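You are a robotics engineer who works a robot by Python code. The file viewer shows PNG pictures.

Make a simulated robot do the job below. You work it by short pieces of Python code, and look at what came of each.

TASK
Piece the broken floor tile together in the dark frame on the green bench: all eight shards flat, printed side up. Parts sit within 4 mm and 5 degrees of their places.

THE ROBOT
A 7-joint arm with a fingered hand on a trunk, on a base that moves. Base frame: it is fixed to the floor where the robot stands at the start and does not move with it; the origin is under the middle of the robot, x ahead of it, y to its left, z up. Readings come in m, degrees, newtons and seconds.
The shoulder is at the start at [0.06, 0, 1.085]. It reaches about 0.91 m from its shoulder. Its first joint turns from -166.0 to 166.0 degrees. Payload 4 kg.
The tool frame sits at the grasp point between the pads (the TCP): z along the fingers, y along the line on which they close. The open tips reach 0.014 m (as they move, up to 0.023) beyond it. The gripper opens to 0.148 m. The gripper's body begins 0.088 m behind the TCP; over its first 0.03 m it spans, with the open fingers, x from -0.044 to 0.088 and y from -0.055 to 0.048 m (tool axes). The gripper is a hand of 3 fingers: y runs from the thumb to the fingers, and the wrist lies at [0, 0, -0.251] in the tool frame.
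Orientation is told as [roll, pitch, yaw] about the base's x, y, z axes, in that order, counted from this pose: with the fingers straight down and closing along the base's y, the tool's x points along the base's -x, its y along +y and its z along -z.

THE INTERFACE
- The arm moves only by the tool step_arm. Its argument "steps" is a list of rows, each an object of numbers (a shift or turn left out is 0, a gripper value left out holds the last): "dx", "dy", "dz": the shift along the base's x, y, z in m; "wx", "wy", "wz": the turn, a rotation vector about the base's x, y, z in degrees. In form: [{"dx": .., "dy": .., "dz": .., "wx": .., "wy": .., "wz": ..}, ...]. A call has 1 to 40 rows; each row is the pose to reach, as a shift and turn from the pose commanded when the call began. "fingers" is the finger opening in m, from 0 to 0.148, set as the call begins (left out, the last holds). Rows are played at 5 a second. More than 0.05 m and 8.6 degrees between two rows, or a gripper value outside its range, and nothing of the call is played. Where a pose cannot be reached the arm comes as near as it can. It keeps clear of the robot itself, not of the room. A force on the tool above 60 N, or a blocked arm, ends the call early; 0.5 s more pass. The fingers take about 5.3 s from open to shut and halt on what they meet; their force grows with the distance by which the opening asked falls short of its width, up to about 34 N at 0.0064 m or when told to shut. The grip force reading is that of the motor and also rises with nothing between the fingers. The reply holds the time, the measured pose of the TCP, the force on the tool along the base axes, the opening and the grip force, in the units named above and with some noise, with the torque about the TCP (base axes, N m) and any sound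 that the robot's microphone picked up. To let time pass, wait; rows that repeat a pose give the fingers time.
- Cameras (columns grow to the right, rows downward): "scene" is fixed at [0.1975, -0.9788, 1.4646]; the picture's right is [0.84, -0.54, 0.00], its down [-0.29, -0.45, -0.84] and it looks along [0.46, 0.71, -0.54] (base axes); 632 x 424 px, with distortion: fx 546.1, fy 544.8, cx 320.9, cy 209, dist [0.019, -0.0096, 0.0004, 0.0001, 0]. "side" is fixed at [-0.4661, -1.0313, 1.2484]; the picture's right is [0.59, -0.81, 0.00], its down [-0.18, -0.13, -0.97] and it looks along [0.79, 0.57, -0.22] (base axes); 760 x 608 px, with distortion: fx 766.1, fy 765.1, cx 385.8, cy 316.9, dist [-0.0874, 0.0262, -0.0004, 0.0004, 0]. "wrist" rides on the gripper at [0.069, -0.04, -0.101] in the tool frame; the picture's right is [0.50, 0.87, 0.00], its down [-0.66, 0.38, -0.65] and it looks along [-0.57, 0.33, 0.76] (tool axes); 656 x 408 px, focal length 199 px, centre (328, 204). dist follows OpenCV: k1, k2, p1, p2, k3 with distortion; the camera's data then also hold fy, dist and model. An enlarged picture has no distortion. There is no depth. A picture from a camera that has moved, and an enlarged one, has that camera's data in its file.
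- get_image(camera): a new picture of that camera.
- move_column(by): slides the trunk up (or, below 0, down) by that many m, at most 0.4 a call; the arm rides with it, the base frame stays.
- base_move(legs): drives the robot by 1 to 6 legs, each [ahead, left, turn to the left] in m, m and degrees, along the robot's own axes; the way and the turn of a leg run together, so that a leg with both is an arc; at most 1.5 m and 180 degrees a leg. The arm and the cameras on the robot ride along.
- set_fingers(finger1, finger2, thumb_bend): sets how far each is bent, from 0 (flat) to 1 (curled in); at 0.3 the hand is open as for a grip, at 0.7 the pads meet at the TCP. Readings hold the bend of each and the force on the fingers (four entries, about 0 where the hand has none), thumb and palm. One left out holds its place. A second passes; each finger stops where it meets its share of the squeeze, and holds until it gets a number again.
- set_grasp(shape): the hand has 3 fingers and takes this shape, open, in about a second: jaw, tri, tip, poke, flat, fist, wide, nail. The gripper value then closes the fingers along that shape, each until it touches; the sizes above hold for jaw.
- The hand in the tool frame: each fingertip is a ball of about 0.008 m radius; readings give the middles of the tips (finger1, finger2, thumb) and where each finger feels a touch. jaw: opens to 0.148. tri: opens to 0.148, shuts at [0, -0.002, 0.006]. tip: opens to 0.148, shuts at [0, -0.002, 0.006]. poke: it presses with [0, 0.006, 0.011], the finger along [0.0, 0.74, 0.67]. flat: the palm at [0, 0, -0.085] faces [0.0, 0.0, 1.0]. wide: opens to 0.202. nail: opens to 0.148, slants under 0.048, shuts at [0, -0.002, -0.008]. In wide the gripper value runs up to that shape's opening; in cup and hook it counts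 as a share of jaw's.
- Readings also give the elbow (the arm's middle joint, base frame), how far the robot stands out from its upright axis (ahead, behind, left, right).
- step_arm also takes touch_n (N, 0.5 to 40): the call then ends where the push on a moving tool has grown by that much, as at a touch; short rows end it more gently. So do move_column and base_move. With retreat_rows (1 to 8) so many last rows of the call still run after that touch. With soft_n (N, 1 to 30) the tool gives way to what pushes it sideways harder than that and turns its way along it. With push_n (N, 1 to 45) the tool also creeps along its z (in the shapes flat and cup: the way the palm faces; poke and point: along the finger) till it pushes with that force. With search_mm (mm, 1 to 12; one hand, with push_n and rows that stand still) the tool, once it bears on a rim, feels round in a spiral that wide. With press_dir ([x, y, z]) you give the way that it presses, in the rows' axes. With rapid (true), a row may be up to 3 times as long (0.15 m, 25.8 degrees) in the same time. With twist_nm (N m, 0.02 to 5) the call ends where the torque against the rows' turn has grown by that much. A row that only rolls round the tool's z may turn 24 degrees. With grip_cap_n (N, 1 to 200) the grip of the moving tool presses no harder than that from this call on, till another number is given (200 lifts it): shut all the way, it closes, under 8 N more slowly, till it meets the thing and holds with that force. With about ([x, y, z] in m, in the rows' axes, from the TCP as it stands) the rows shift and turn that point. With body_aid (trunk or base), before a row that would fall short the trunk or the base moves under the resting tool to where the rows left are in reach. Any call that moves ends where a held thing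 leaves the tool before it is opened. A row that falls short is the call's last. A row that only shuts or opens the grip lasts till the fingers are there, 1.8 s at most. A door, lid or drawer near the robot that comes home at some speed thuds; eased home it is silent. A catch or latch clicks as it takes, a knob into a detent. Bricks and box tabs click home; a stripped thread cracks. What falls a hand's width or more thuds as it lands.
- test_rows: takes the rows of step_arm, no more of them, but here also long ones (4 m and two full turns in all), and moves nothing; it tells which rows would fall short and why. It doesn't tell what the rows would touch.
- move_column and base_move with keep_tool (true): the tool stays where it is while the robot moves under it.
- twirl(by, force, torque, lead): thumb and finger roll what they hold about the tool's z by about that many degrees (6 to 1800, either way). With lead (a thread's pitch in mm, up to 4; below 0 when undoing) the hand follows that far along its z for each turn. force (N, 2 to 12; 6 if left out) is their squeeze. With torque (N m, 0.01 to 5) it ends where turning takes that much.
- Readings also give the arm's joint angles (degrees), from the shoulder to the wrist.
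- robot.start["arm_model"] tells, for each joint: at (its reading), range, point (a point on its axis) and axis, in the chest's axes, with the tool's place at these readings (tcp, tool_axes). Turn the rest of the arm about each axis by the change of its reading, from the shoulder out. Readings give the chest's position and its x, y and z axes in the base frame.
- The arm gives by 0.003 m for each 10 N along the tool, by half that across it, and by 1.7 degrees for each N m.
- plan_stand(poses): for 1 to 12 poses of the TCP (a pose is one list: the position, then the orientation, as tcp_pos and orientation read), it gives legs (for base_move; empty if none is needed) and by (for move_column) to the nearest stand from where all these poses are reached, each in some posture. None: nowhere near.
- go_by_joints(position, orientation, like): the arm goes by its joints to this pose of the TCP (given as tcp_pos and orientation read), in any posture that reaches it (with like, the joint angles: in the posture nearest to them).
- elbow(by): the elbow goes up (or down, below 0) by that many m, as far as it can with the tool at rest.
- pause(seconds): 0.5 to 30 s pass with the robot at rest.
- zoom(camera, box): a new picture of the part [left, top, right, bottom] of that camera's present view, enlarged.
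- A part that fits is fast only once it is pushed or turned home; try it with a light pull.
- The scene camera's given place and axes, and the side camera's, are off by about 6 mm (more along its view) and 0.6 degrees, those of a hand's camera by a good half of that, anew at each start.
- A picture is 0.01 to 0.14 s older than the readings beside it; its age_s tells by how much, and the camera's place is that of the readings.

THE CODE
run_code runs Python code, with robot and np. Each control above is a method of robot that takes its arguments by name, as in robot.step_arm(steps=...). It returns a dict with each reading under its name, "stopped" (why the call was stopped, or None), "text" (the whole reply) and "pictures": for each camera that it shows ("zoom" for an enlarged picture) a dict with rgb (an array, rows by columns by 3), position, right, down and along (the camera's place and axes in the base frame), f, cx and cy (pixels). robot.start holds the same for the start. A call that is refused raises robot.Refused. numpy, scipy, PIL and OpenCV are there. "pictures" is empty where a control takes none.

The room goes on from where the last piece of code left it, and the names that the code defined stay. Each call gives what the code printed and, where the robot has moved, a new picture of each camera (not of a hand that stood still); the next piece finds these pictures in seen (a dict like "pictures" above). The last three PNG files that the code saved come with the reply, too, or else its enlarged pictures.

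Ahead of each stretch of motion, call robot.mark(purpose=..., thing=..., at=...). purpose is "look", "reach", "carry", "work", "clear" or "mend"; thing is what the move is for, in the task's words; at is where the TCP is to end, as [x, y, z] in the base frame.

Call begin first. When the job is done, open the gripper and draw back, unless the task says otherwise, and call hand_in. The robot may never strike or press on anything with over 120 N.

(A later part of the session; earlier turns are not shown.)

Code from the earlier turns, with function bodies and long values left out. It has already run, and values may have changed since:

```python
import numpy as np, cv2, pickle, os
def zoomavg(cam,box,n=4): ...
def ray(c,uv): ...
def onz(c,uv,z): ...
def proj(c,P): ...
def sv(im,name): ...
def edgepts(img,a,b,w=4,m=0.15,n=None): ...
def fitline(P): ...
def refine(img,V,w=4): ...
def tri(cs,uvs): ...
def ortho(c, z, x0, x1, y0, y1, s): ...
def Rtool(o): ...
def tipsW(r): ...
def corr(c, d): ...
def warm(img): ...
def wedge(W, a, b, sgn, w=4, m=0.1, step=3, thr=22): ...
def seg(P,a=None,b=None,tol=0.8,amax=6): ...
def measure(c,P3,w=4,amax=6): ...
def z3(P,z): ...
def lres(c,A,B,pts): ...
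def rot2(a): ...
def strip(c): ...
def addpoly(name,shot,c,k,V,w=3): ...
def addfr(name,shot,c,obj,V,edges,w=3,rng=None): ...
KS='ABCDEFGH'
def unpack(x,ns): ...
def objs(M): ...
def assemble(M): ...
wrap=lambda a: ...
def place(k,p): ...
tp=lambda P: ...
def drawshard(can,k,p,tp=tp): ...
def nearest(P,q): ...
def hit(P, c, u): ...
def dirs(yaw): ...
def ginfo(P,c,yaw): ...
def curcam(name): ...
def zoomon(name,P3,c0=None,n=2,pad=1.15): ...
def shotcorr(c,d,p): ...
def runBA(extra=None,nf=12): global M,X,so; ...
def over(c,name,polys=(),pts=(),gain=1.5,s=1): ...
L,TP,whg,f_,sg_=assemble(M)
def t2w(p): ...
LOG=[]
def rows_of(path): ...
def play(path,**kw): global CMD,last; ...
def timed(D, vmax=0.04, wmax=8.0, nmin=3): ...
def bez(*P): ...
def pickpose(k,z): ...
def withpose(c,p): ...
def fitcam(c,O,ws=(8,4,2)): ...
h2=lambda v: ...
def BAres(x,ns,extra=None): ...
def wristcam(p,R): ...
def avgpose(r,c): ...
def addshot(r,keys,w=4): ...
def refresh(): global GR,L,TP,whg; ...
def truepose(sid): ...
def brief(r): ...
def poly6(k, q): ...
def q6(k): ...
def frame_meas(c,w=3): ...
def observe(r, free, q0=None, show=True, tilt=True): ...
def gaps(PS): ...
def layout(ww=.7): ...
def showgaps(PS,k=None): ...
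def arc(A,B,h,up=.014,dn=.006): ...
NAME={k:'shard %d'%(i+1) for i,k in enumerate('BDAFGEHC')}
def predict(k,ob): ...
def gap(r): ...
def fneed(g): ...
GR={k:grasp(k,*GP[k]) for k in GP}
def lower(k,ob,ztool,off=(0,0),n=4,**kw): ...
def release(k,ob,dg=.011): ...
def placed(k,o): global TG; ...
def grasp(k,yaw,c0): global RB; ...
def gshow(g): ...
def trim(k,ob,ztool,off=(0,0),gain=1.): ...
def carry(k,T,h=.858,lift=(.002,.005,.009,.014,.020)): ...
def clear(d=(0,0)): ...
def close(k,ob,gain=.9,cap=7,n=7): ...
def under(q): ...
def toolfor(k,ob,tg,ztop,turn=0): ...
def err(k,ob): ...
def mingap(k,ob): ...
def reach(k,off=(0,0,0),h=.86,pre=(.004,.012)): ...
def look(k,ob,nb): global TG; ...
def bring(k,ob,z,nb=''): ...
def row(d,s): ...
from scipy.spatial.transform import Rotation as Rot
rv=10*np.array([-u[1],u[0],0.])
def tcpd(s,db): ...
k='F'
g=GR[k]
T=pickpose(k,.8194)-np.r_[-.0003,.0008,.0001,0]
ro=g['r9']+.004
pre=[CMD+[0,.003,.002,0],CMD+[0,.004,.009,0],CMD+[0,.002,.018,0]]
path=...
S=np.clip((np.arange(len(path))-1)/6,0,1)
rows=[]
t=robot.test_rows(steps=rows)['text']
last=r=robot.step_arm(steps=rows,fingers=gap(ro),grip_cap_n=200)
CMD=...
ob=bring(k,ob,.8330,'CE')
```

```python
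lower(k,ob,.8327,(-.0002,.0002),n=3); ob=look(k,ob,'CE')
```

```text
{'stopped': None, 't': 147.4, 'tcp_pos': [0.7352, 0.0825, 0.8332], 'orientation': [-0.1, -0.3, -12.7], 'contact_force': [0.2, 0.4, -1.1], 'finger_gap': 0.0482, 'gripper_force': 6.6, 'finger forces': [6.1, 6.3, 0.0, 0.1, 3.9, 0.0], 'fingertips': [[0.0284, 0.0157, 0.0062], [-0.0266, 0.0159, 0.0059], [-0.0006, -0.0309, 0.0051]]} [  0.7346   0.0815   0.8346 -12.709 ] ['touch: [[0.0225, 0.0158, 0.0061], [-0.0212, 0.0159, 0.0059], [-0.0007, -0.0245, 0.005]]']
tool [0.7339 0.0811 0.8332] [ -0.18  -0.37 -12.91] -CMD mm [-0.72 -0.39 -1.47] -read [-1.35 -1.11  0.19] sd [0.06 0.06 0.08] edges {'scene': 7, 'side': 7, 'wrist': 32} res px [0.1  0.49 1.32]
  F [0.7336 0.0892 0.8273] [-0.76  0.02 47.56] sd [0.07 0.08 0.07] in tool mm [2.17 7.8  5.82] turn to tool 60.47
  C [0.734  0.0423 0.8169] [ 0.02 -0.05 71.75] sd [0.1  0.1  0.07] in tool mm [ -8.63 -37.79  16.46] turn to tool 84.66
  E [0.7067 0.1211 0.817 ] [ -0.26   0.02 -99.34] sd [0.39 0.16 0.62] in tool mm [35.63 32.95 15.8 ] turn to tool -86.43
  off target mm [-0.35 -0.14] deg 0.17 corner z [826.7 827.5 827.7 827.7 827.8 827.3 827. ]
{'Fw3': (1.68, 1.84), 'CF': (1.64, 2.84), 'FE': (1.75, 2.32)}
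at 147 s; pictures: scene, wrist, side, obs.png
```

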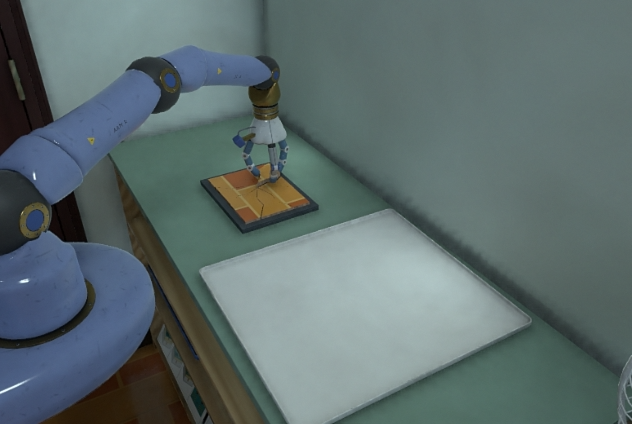

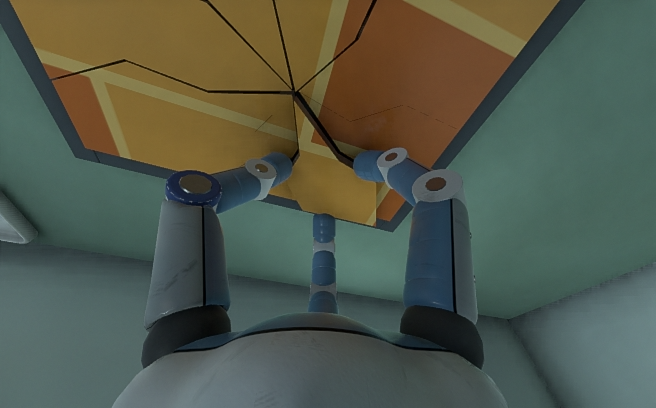

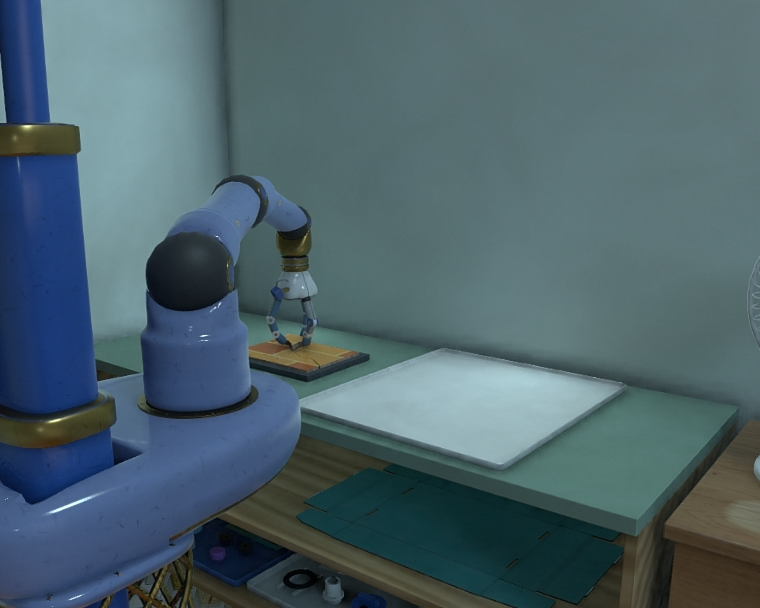

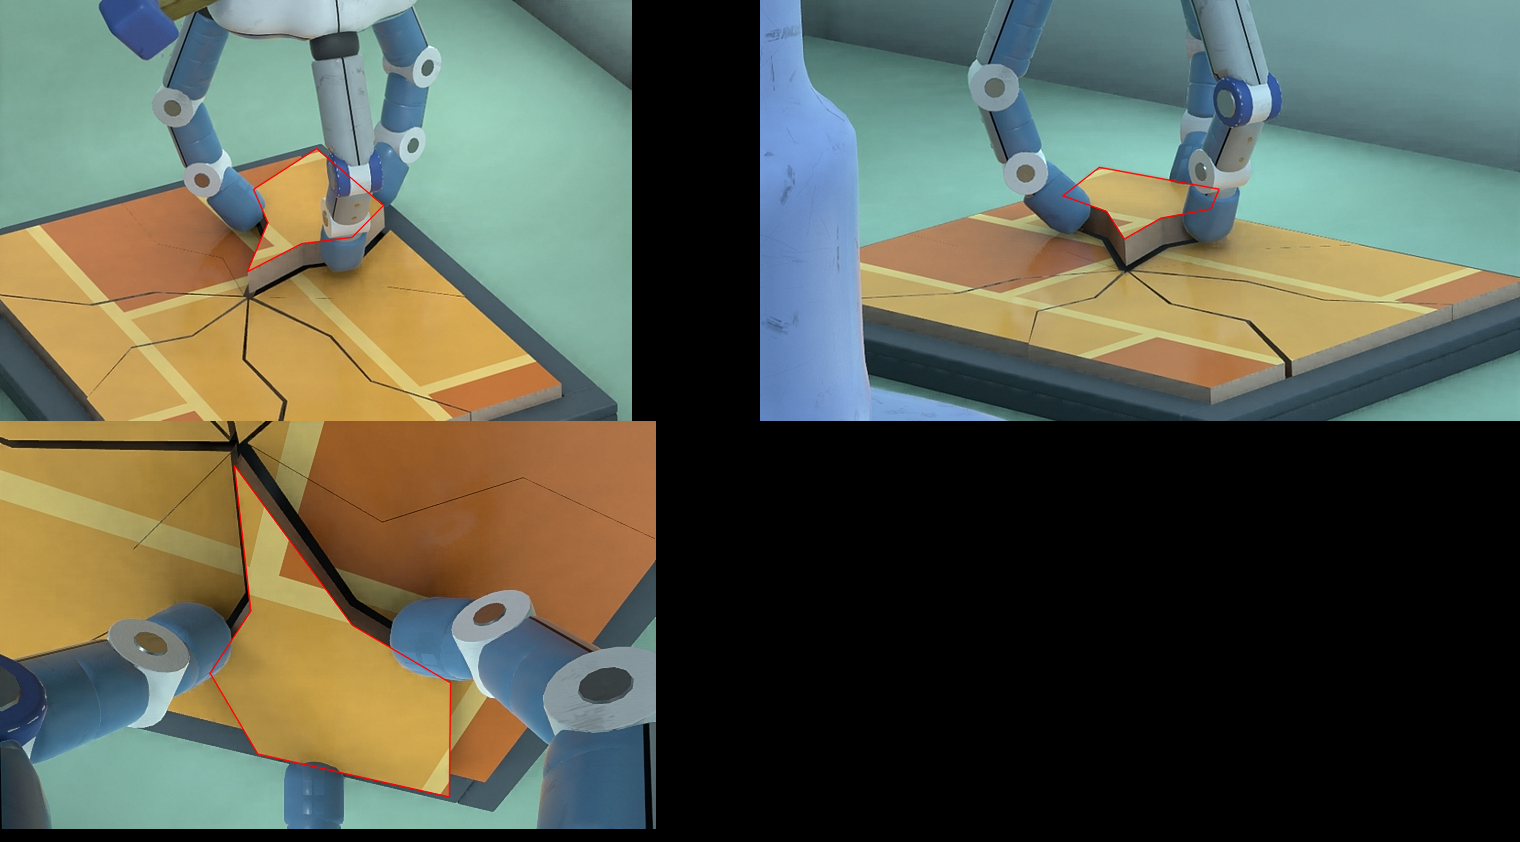

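```python
ob2=release(k,ob,.009)
```

```text
{'stopped': None, 't': 148.6, 'tcp_pos': [0.7352, 0.0827, 0.833], 'orientation': [-0.1, -0.3, -12.7], 'contact_force': [0.1, -0.1, 0.1], 'finger_gap': 0.0562, 'gripper_force': 0.1, 'finger forces': [0.4, 0.0, 0.0, 0.1, 0.0, 0.0], 'fingertips': [[0.0304, 0.0189, 0.006], [-0.0316, 0.0181, 0.0067], [0.0, -0.0349, 0.0061]]} [  0.7346   0.0815   0.8346 -12.709 ] ['touch: [[0.033, 0.0144, 0.015], -, -]']
tool [0.734  0.0813 0.8329] [ -0.19  -0.31 -12.88] -CMD mm [-0.67 -0.22 -1.74] -read [-1.35 -1.11  0.12] sd [0.04 0.03 0.05] edges {'scene': 6, 'side': 6, 'wrist': 33} res px [0.13 0.47 1.31]
  F [0.7338 0.0892 0.8169] [-0.15 -0.18 47.02] sd [0.05 0.04 0.05] in tool mm [ 2.03  7.78 15.93] turn to tool 59.9
  off target mm [-0.09  0.03] deg -0.36 corner z [816.9 817.  817.  816.9 816.9 816.9 816.8]
{'Fw3': (1.17, 1.58), 'CF': (1.8, 2.86), 'FE': (1.81, 2.22)}
  moved mm [  0.22   0.07 -10.37] -0.54
at 149 s; pictures: scene, wrist, side, obs.png
```

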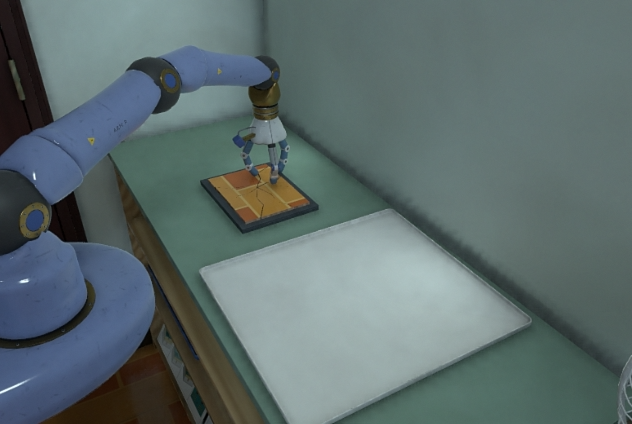

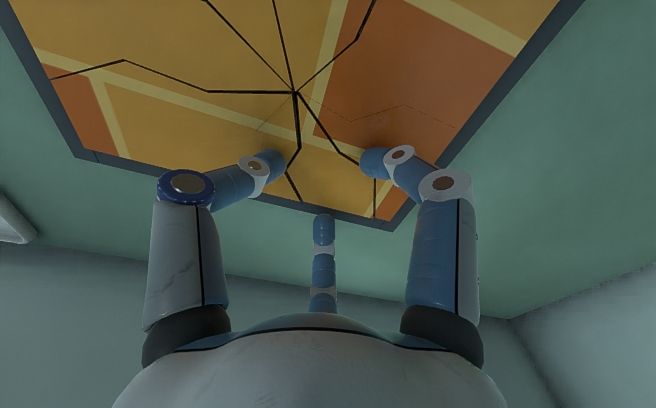

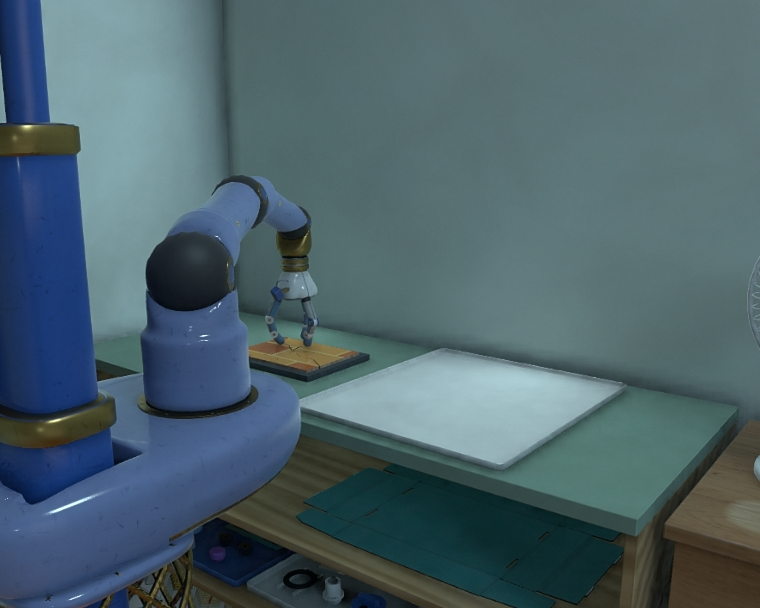

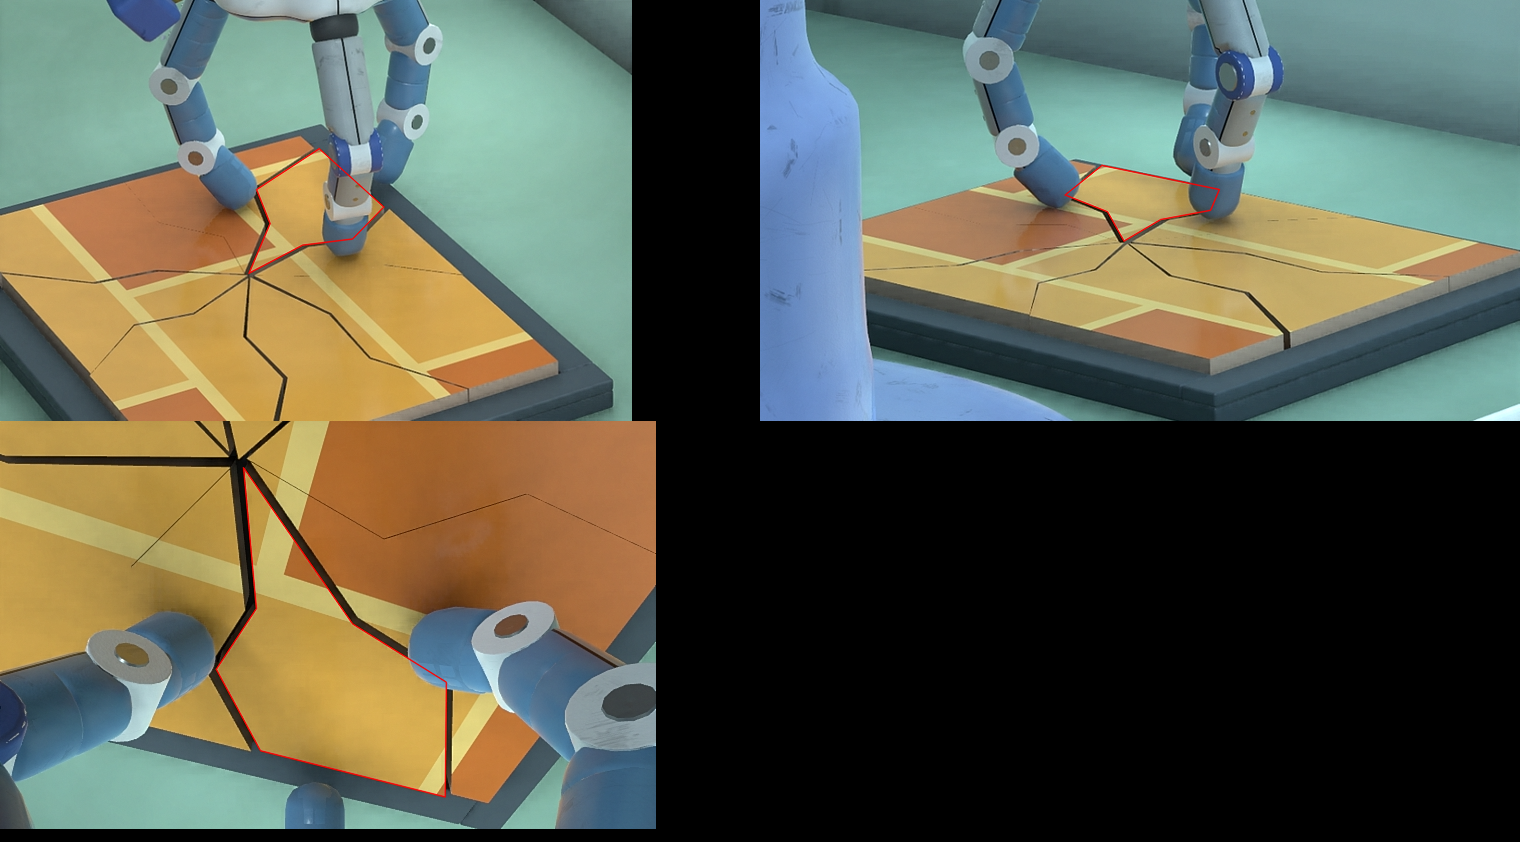

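```python
placed('F',ob2)
A=CMD.copy(); END=A+[-.10,-.03,.15,0]
p1=[A+[0,0,.004,0],A+[0,0,.014,0]]
p2=[A+[-.10*s*s,-.03*s*s,.014+.136*np.sin(s*np.pi/2),0] for s in (.08,.2,.35,.5,.65,.8,.92,.98,1)]
t=robot.test_rows(steps=rows_of(p1+p2))['text'];print(t.split('\n')[0]);assert 'every row is in reach' in t
robot.mark(purpose='clear',thing='floor tile',at=[float(v) for v in END[:3]])
play(p1); r=play(p2,fingers=.11); brief(r)
of=observe(last,list(KS))
for j in KS:
    n=t2w(TP[j]);q=of['q'][j];d=(q[:2]-n[:2])*1000
    print(j,'off mm',d.round(1),round(float(np.hypot(*d)),1),'deg',round(wrap(np.degrees(q[5]-n[2])),2),'top z',round(q[2],4),'tilt',np.degrees(q[3:5]).round(2))
```

```text
every row is in reach
{'stopped': None, 't': 151.5, 'tcp_pos': [0.6344, 0.0516, 0.9846], 'orientation': [0.0, -0.3, -12.7], 'contact_force': [0.1, 1.1, -0.7], 'finger_gap': 0.108, 'gripper_force': 0.0, 'finger forces': [0.0, 0.1, 0.0, 0.0, 0.0, 0.1], 'fingertips': [[0.0546, 0.0319, 0.0057], [-0.054, 0.0308, 0.0063], [-0.0004, -0.0631, 0.0066]]} [  0.6346   0.0515   0.9846 -12.709 ] []
tool [0.6332 0.0508 0.9828] [ -0.1   -0.42 -12.79] -CMD mm [-1.42 -0.67 -1.87] -read [-1.21  0.28 -1.33] sd [0.18 0.22 0.15] edges {'scene': 42, 'side': 32, 'wrist': 51} res px [0.14 0.37 1.33]
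  A [0.6448 0.1119 0.817 ] [ -0.14  -0.12 -26.83] sd [0.09 0.12 0.09] in tool mm [  3.46  62.39 165.62] turn to tool -14.04
  B [ 0.7261 -0.0169  0.817 ] [   0.21    0.1  -183.16] sd [0.1  0.16 0.1 ] in tool mm [-104.3   -45.22  166.64] turn to tool -170.38
  C [0.7339 0.0422 0.8168] [-0.22 -0.09 71.71] sd [0.1  0.09 0.07] in tool mm [-98.85  14.17 166.64] turn to tool 84.5
  D [ 0.6298 -0.0112  0.8167] [ -0.13  -0.05 175.88] sd [0.06 0.08 0.05] in tool mm [ -9.18 -60.9  166.22] turn to tool -171.33
  E [0.7064 0.1209 0.817 ] [  0.07   0.06 -99.25] sd [0.11 0.13 0.09] in tool mm [-54.65  84.82 166.02] turn to tool -86.46
  F [0.7337 0.0892 0.817 ] [-0.19 -0.2  47.09] sd [0.07 0.09 0.06] in tool mm [-88.29  59.92 166.34] turn to tool 59.88
  G [0.6293 0.0589 0.8169] [-0.29 -0.19 21.86] sd [0.08 0.11 0.08] in tool mm [  6.8    7.31 165.84] turn to tool 34.65
  H [ 0.6776 -0.0277  0.8168] [  0.03   0.15 102.1 ] sd [0.07 0.09 0.08] in tool mm [-59.42 -66.49 166.52] turn to tool 114.89
A off mm [-1.   1.3] 1.6 deg -0.04 top z 0.817 tilt [-0.14 -0.12]
B off mm [ 0.6 -0.4] 0.7 deg 0.07 top z 0.817 tilt [0.21 0.1 ]
C off mm [ 1.2 -1. ] 1.5 deg -0.09 top z 0.8168 tilt [-0.22 -0.09]
D off mm [-1.  -0.5] 1.1 deg -0.43 top z 0.8167 tilt [-0.13 -0.05]
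E off mm [-1.5  1.2] 1.9 deg 0.0 top z 0.817 tilt [0.07 0.06]
F off mm [-0.1  0.7] 0.7 deg -0.27 top z 0.817 tilt [-0.19 -0.2 ]
G off mm [-0. -0.] 0.0 deg 0.11 top z 0.8169 tilt [-0.29 -0.19]
H off mm [ 0.2 -0.8] 0.8 deg 0.33 top z 0.8168 tilt [0.03 0.15]
at 152 s; pictures: scene, wrist, side, obs.png
```

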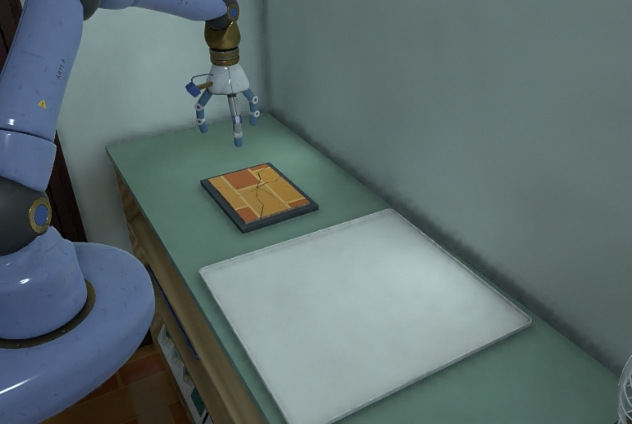

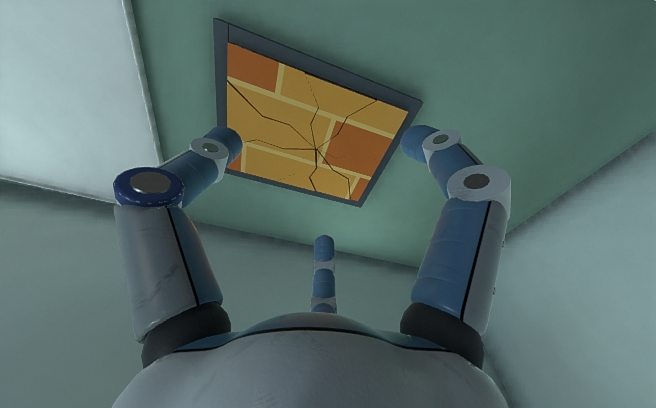

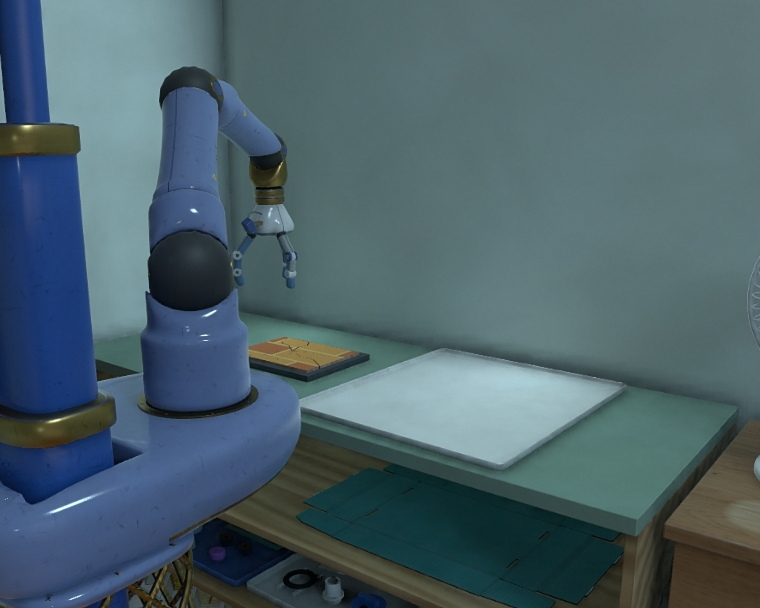

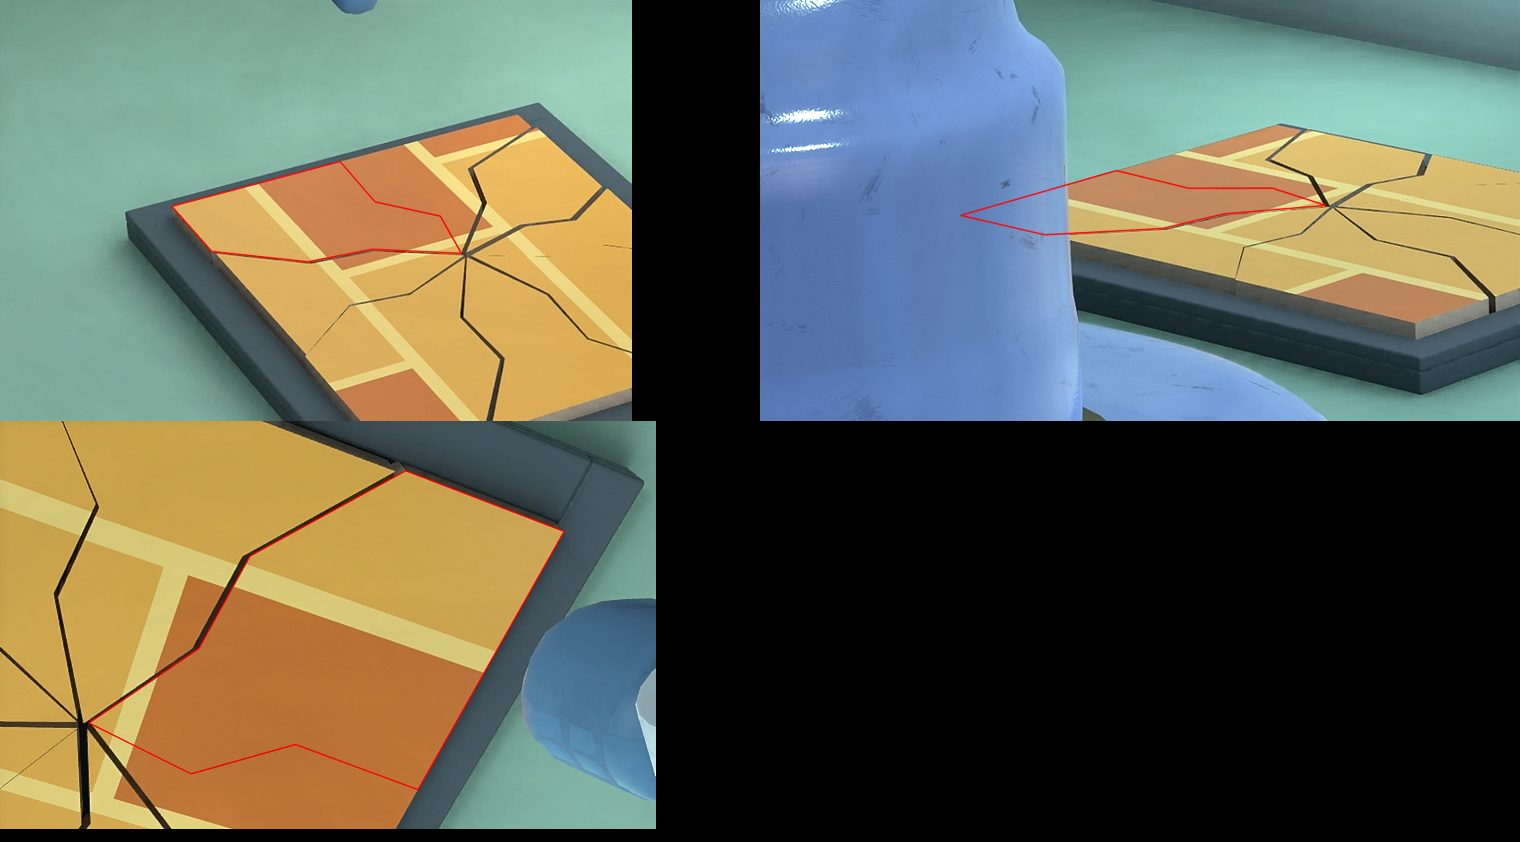

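```python
z1=robot.zoom(camera='scene',box=[185,147,335,247]); z2=robot.zoom(camera='wrist',box=[155,10,485,215])
```

```text
at 152 s; pictures: 1574_zoom.png, 1575_zoom.png
```

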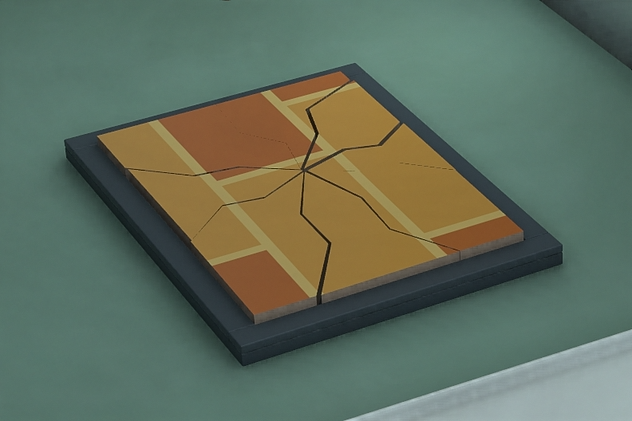

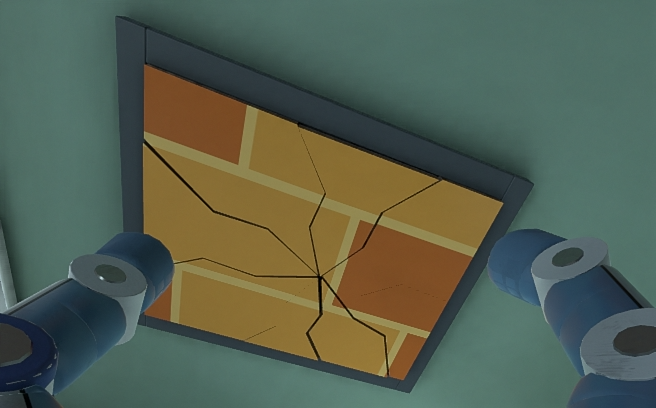

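Request:
hand_in()

```text
Handed in.
```

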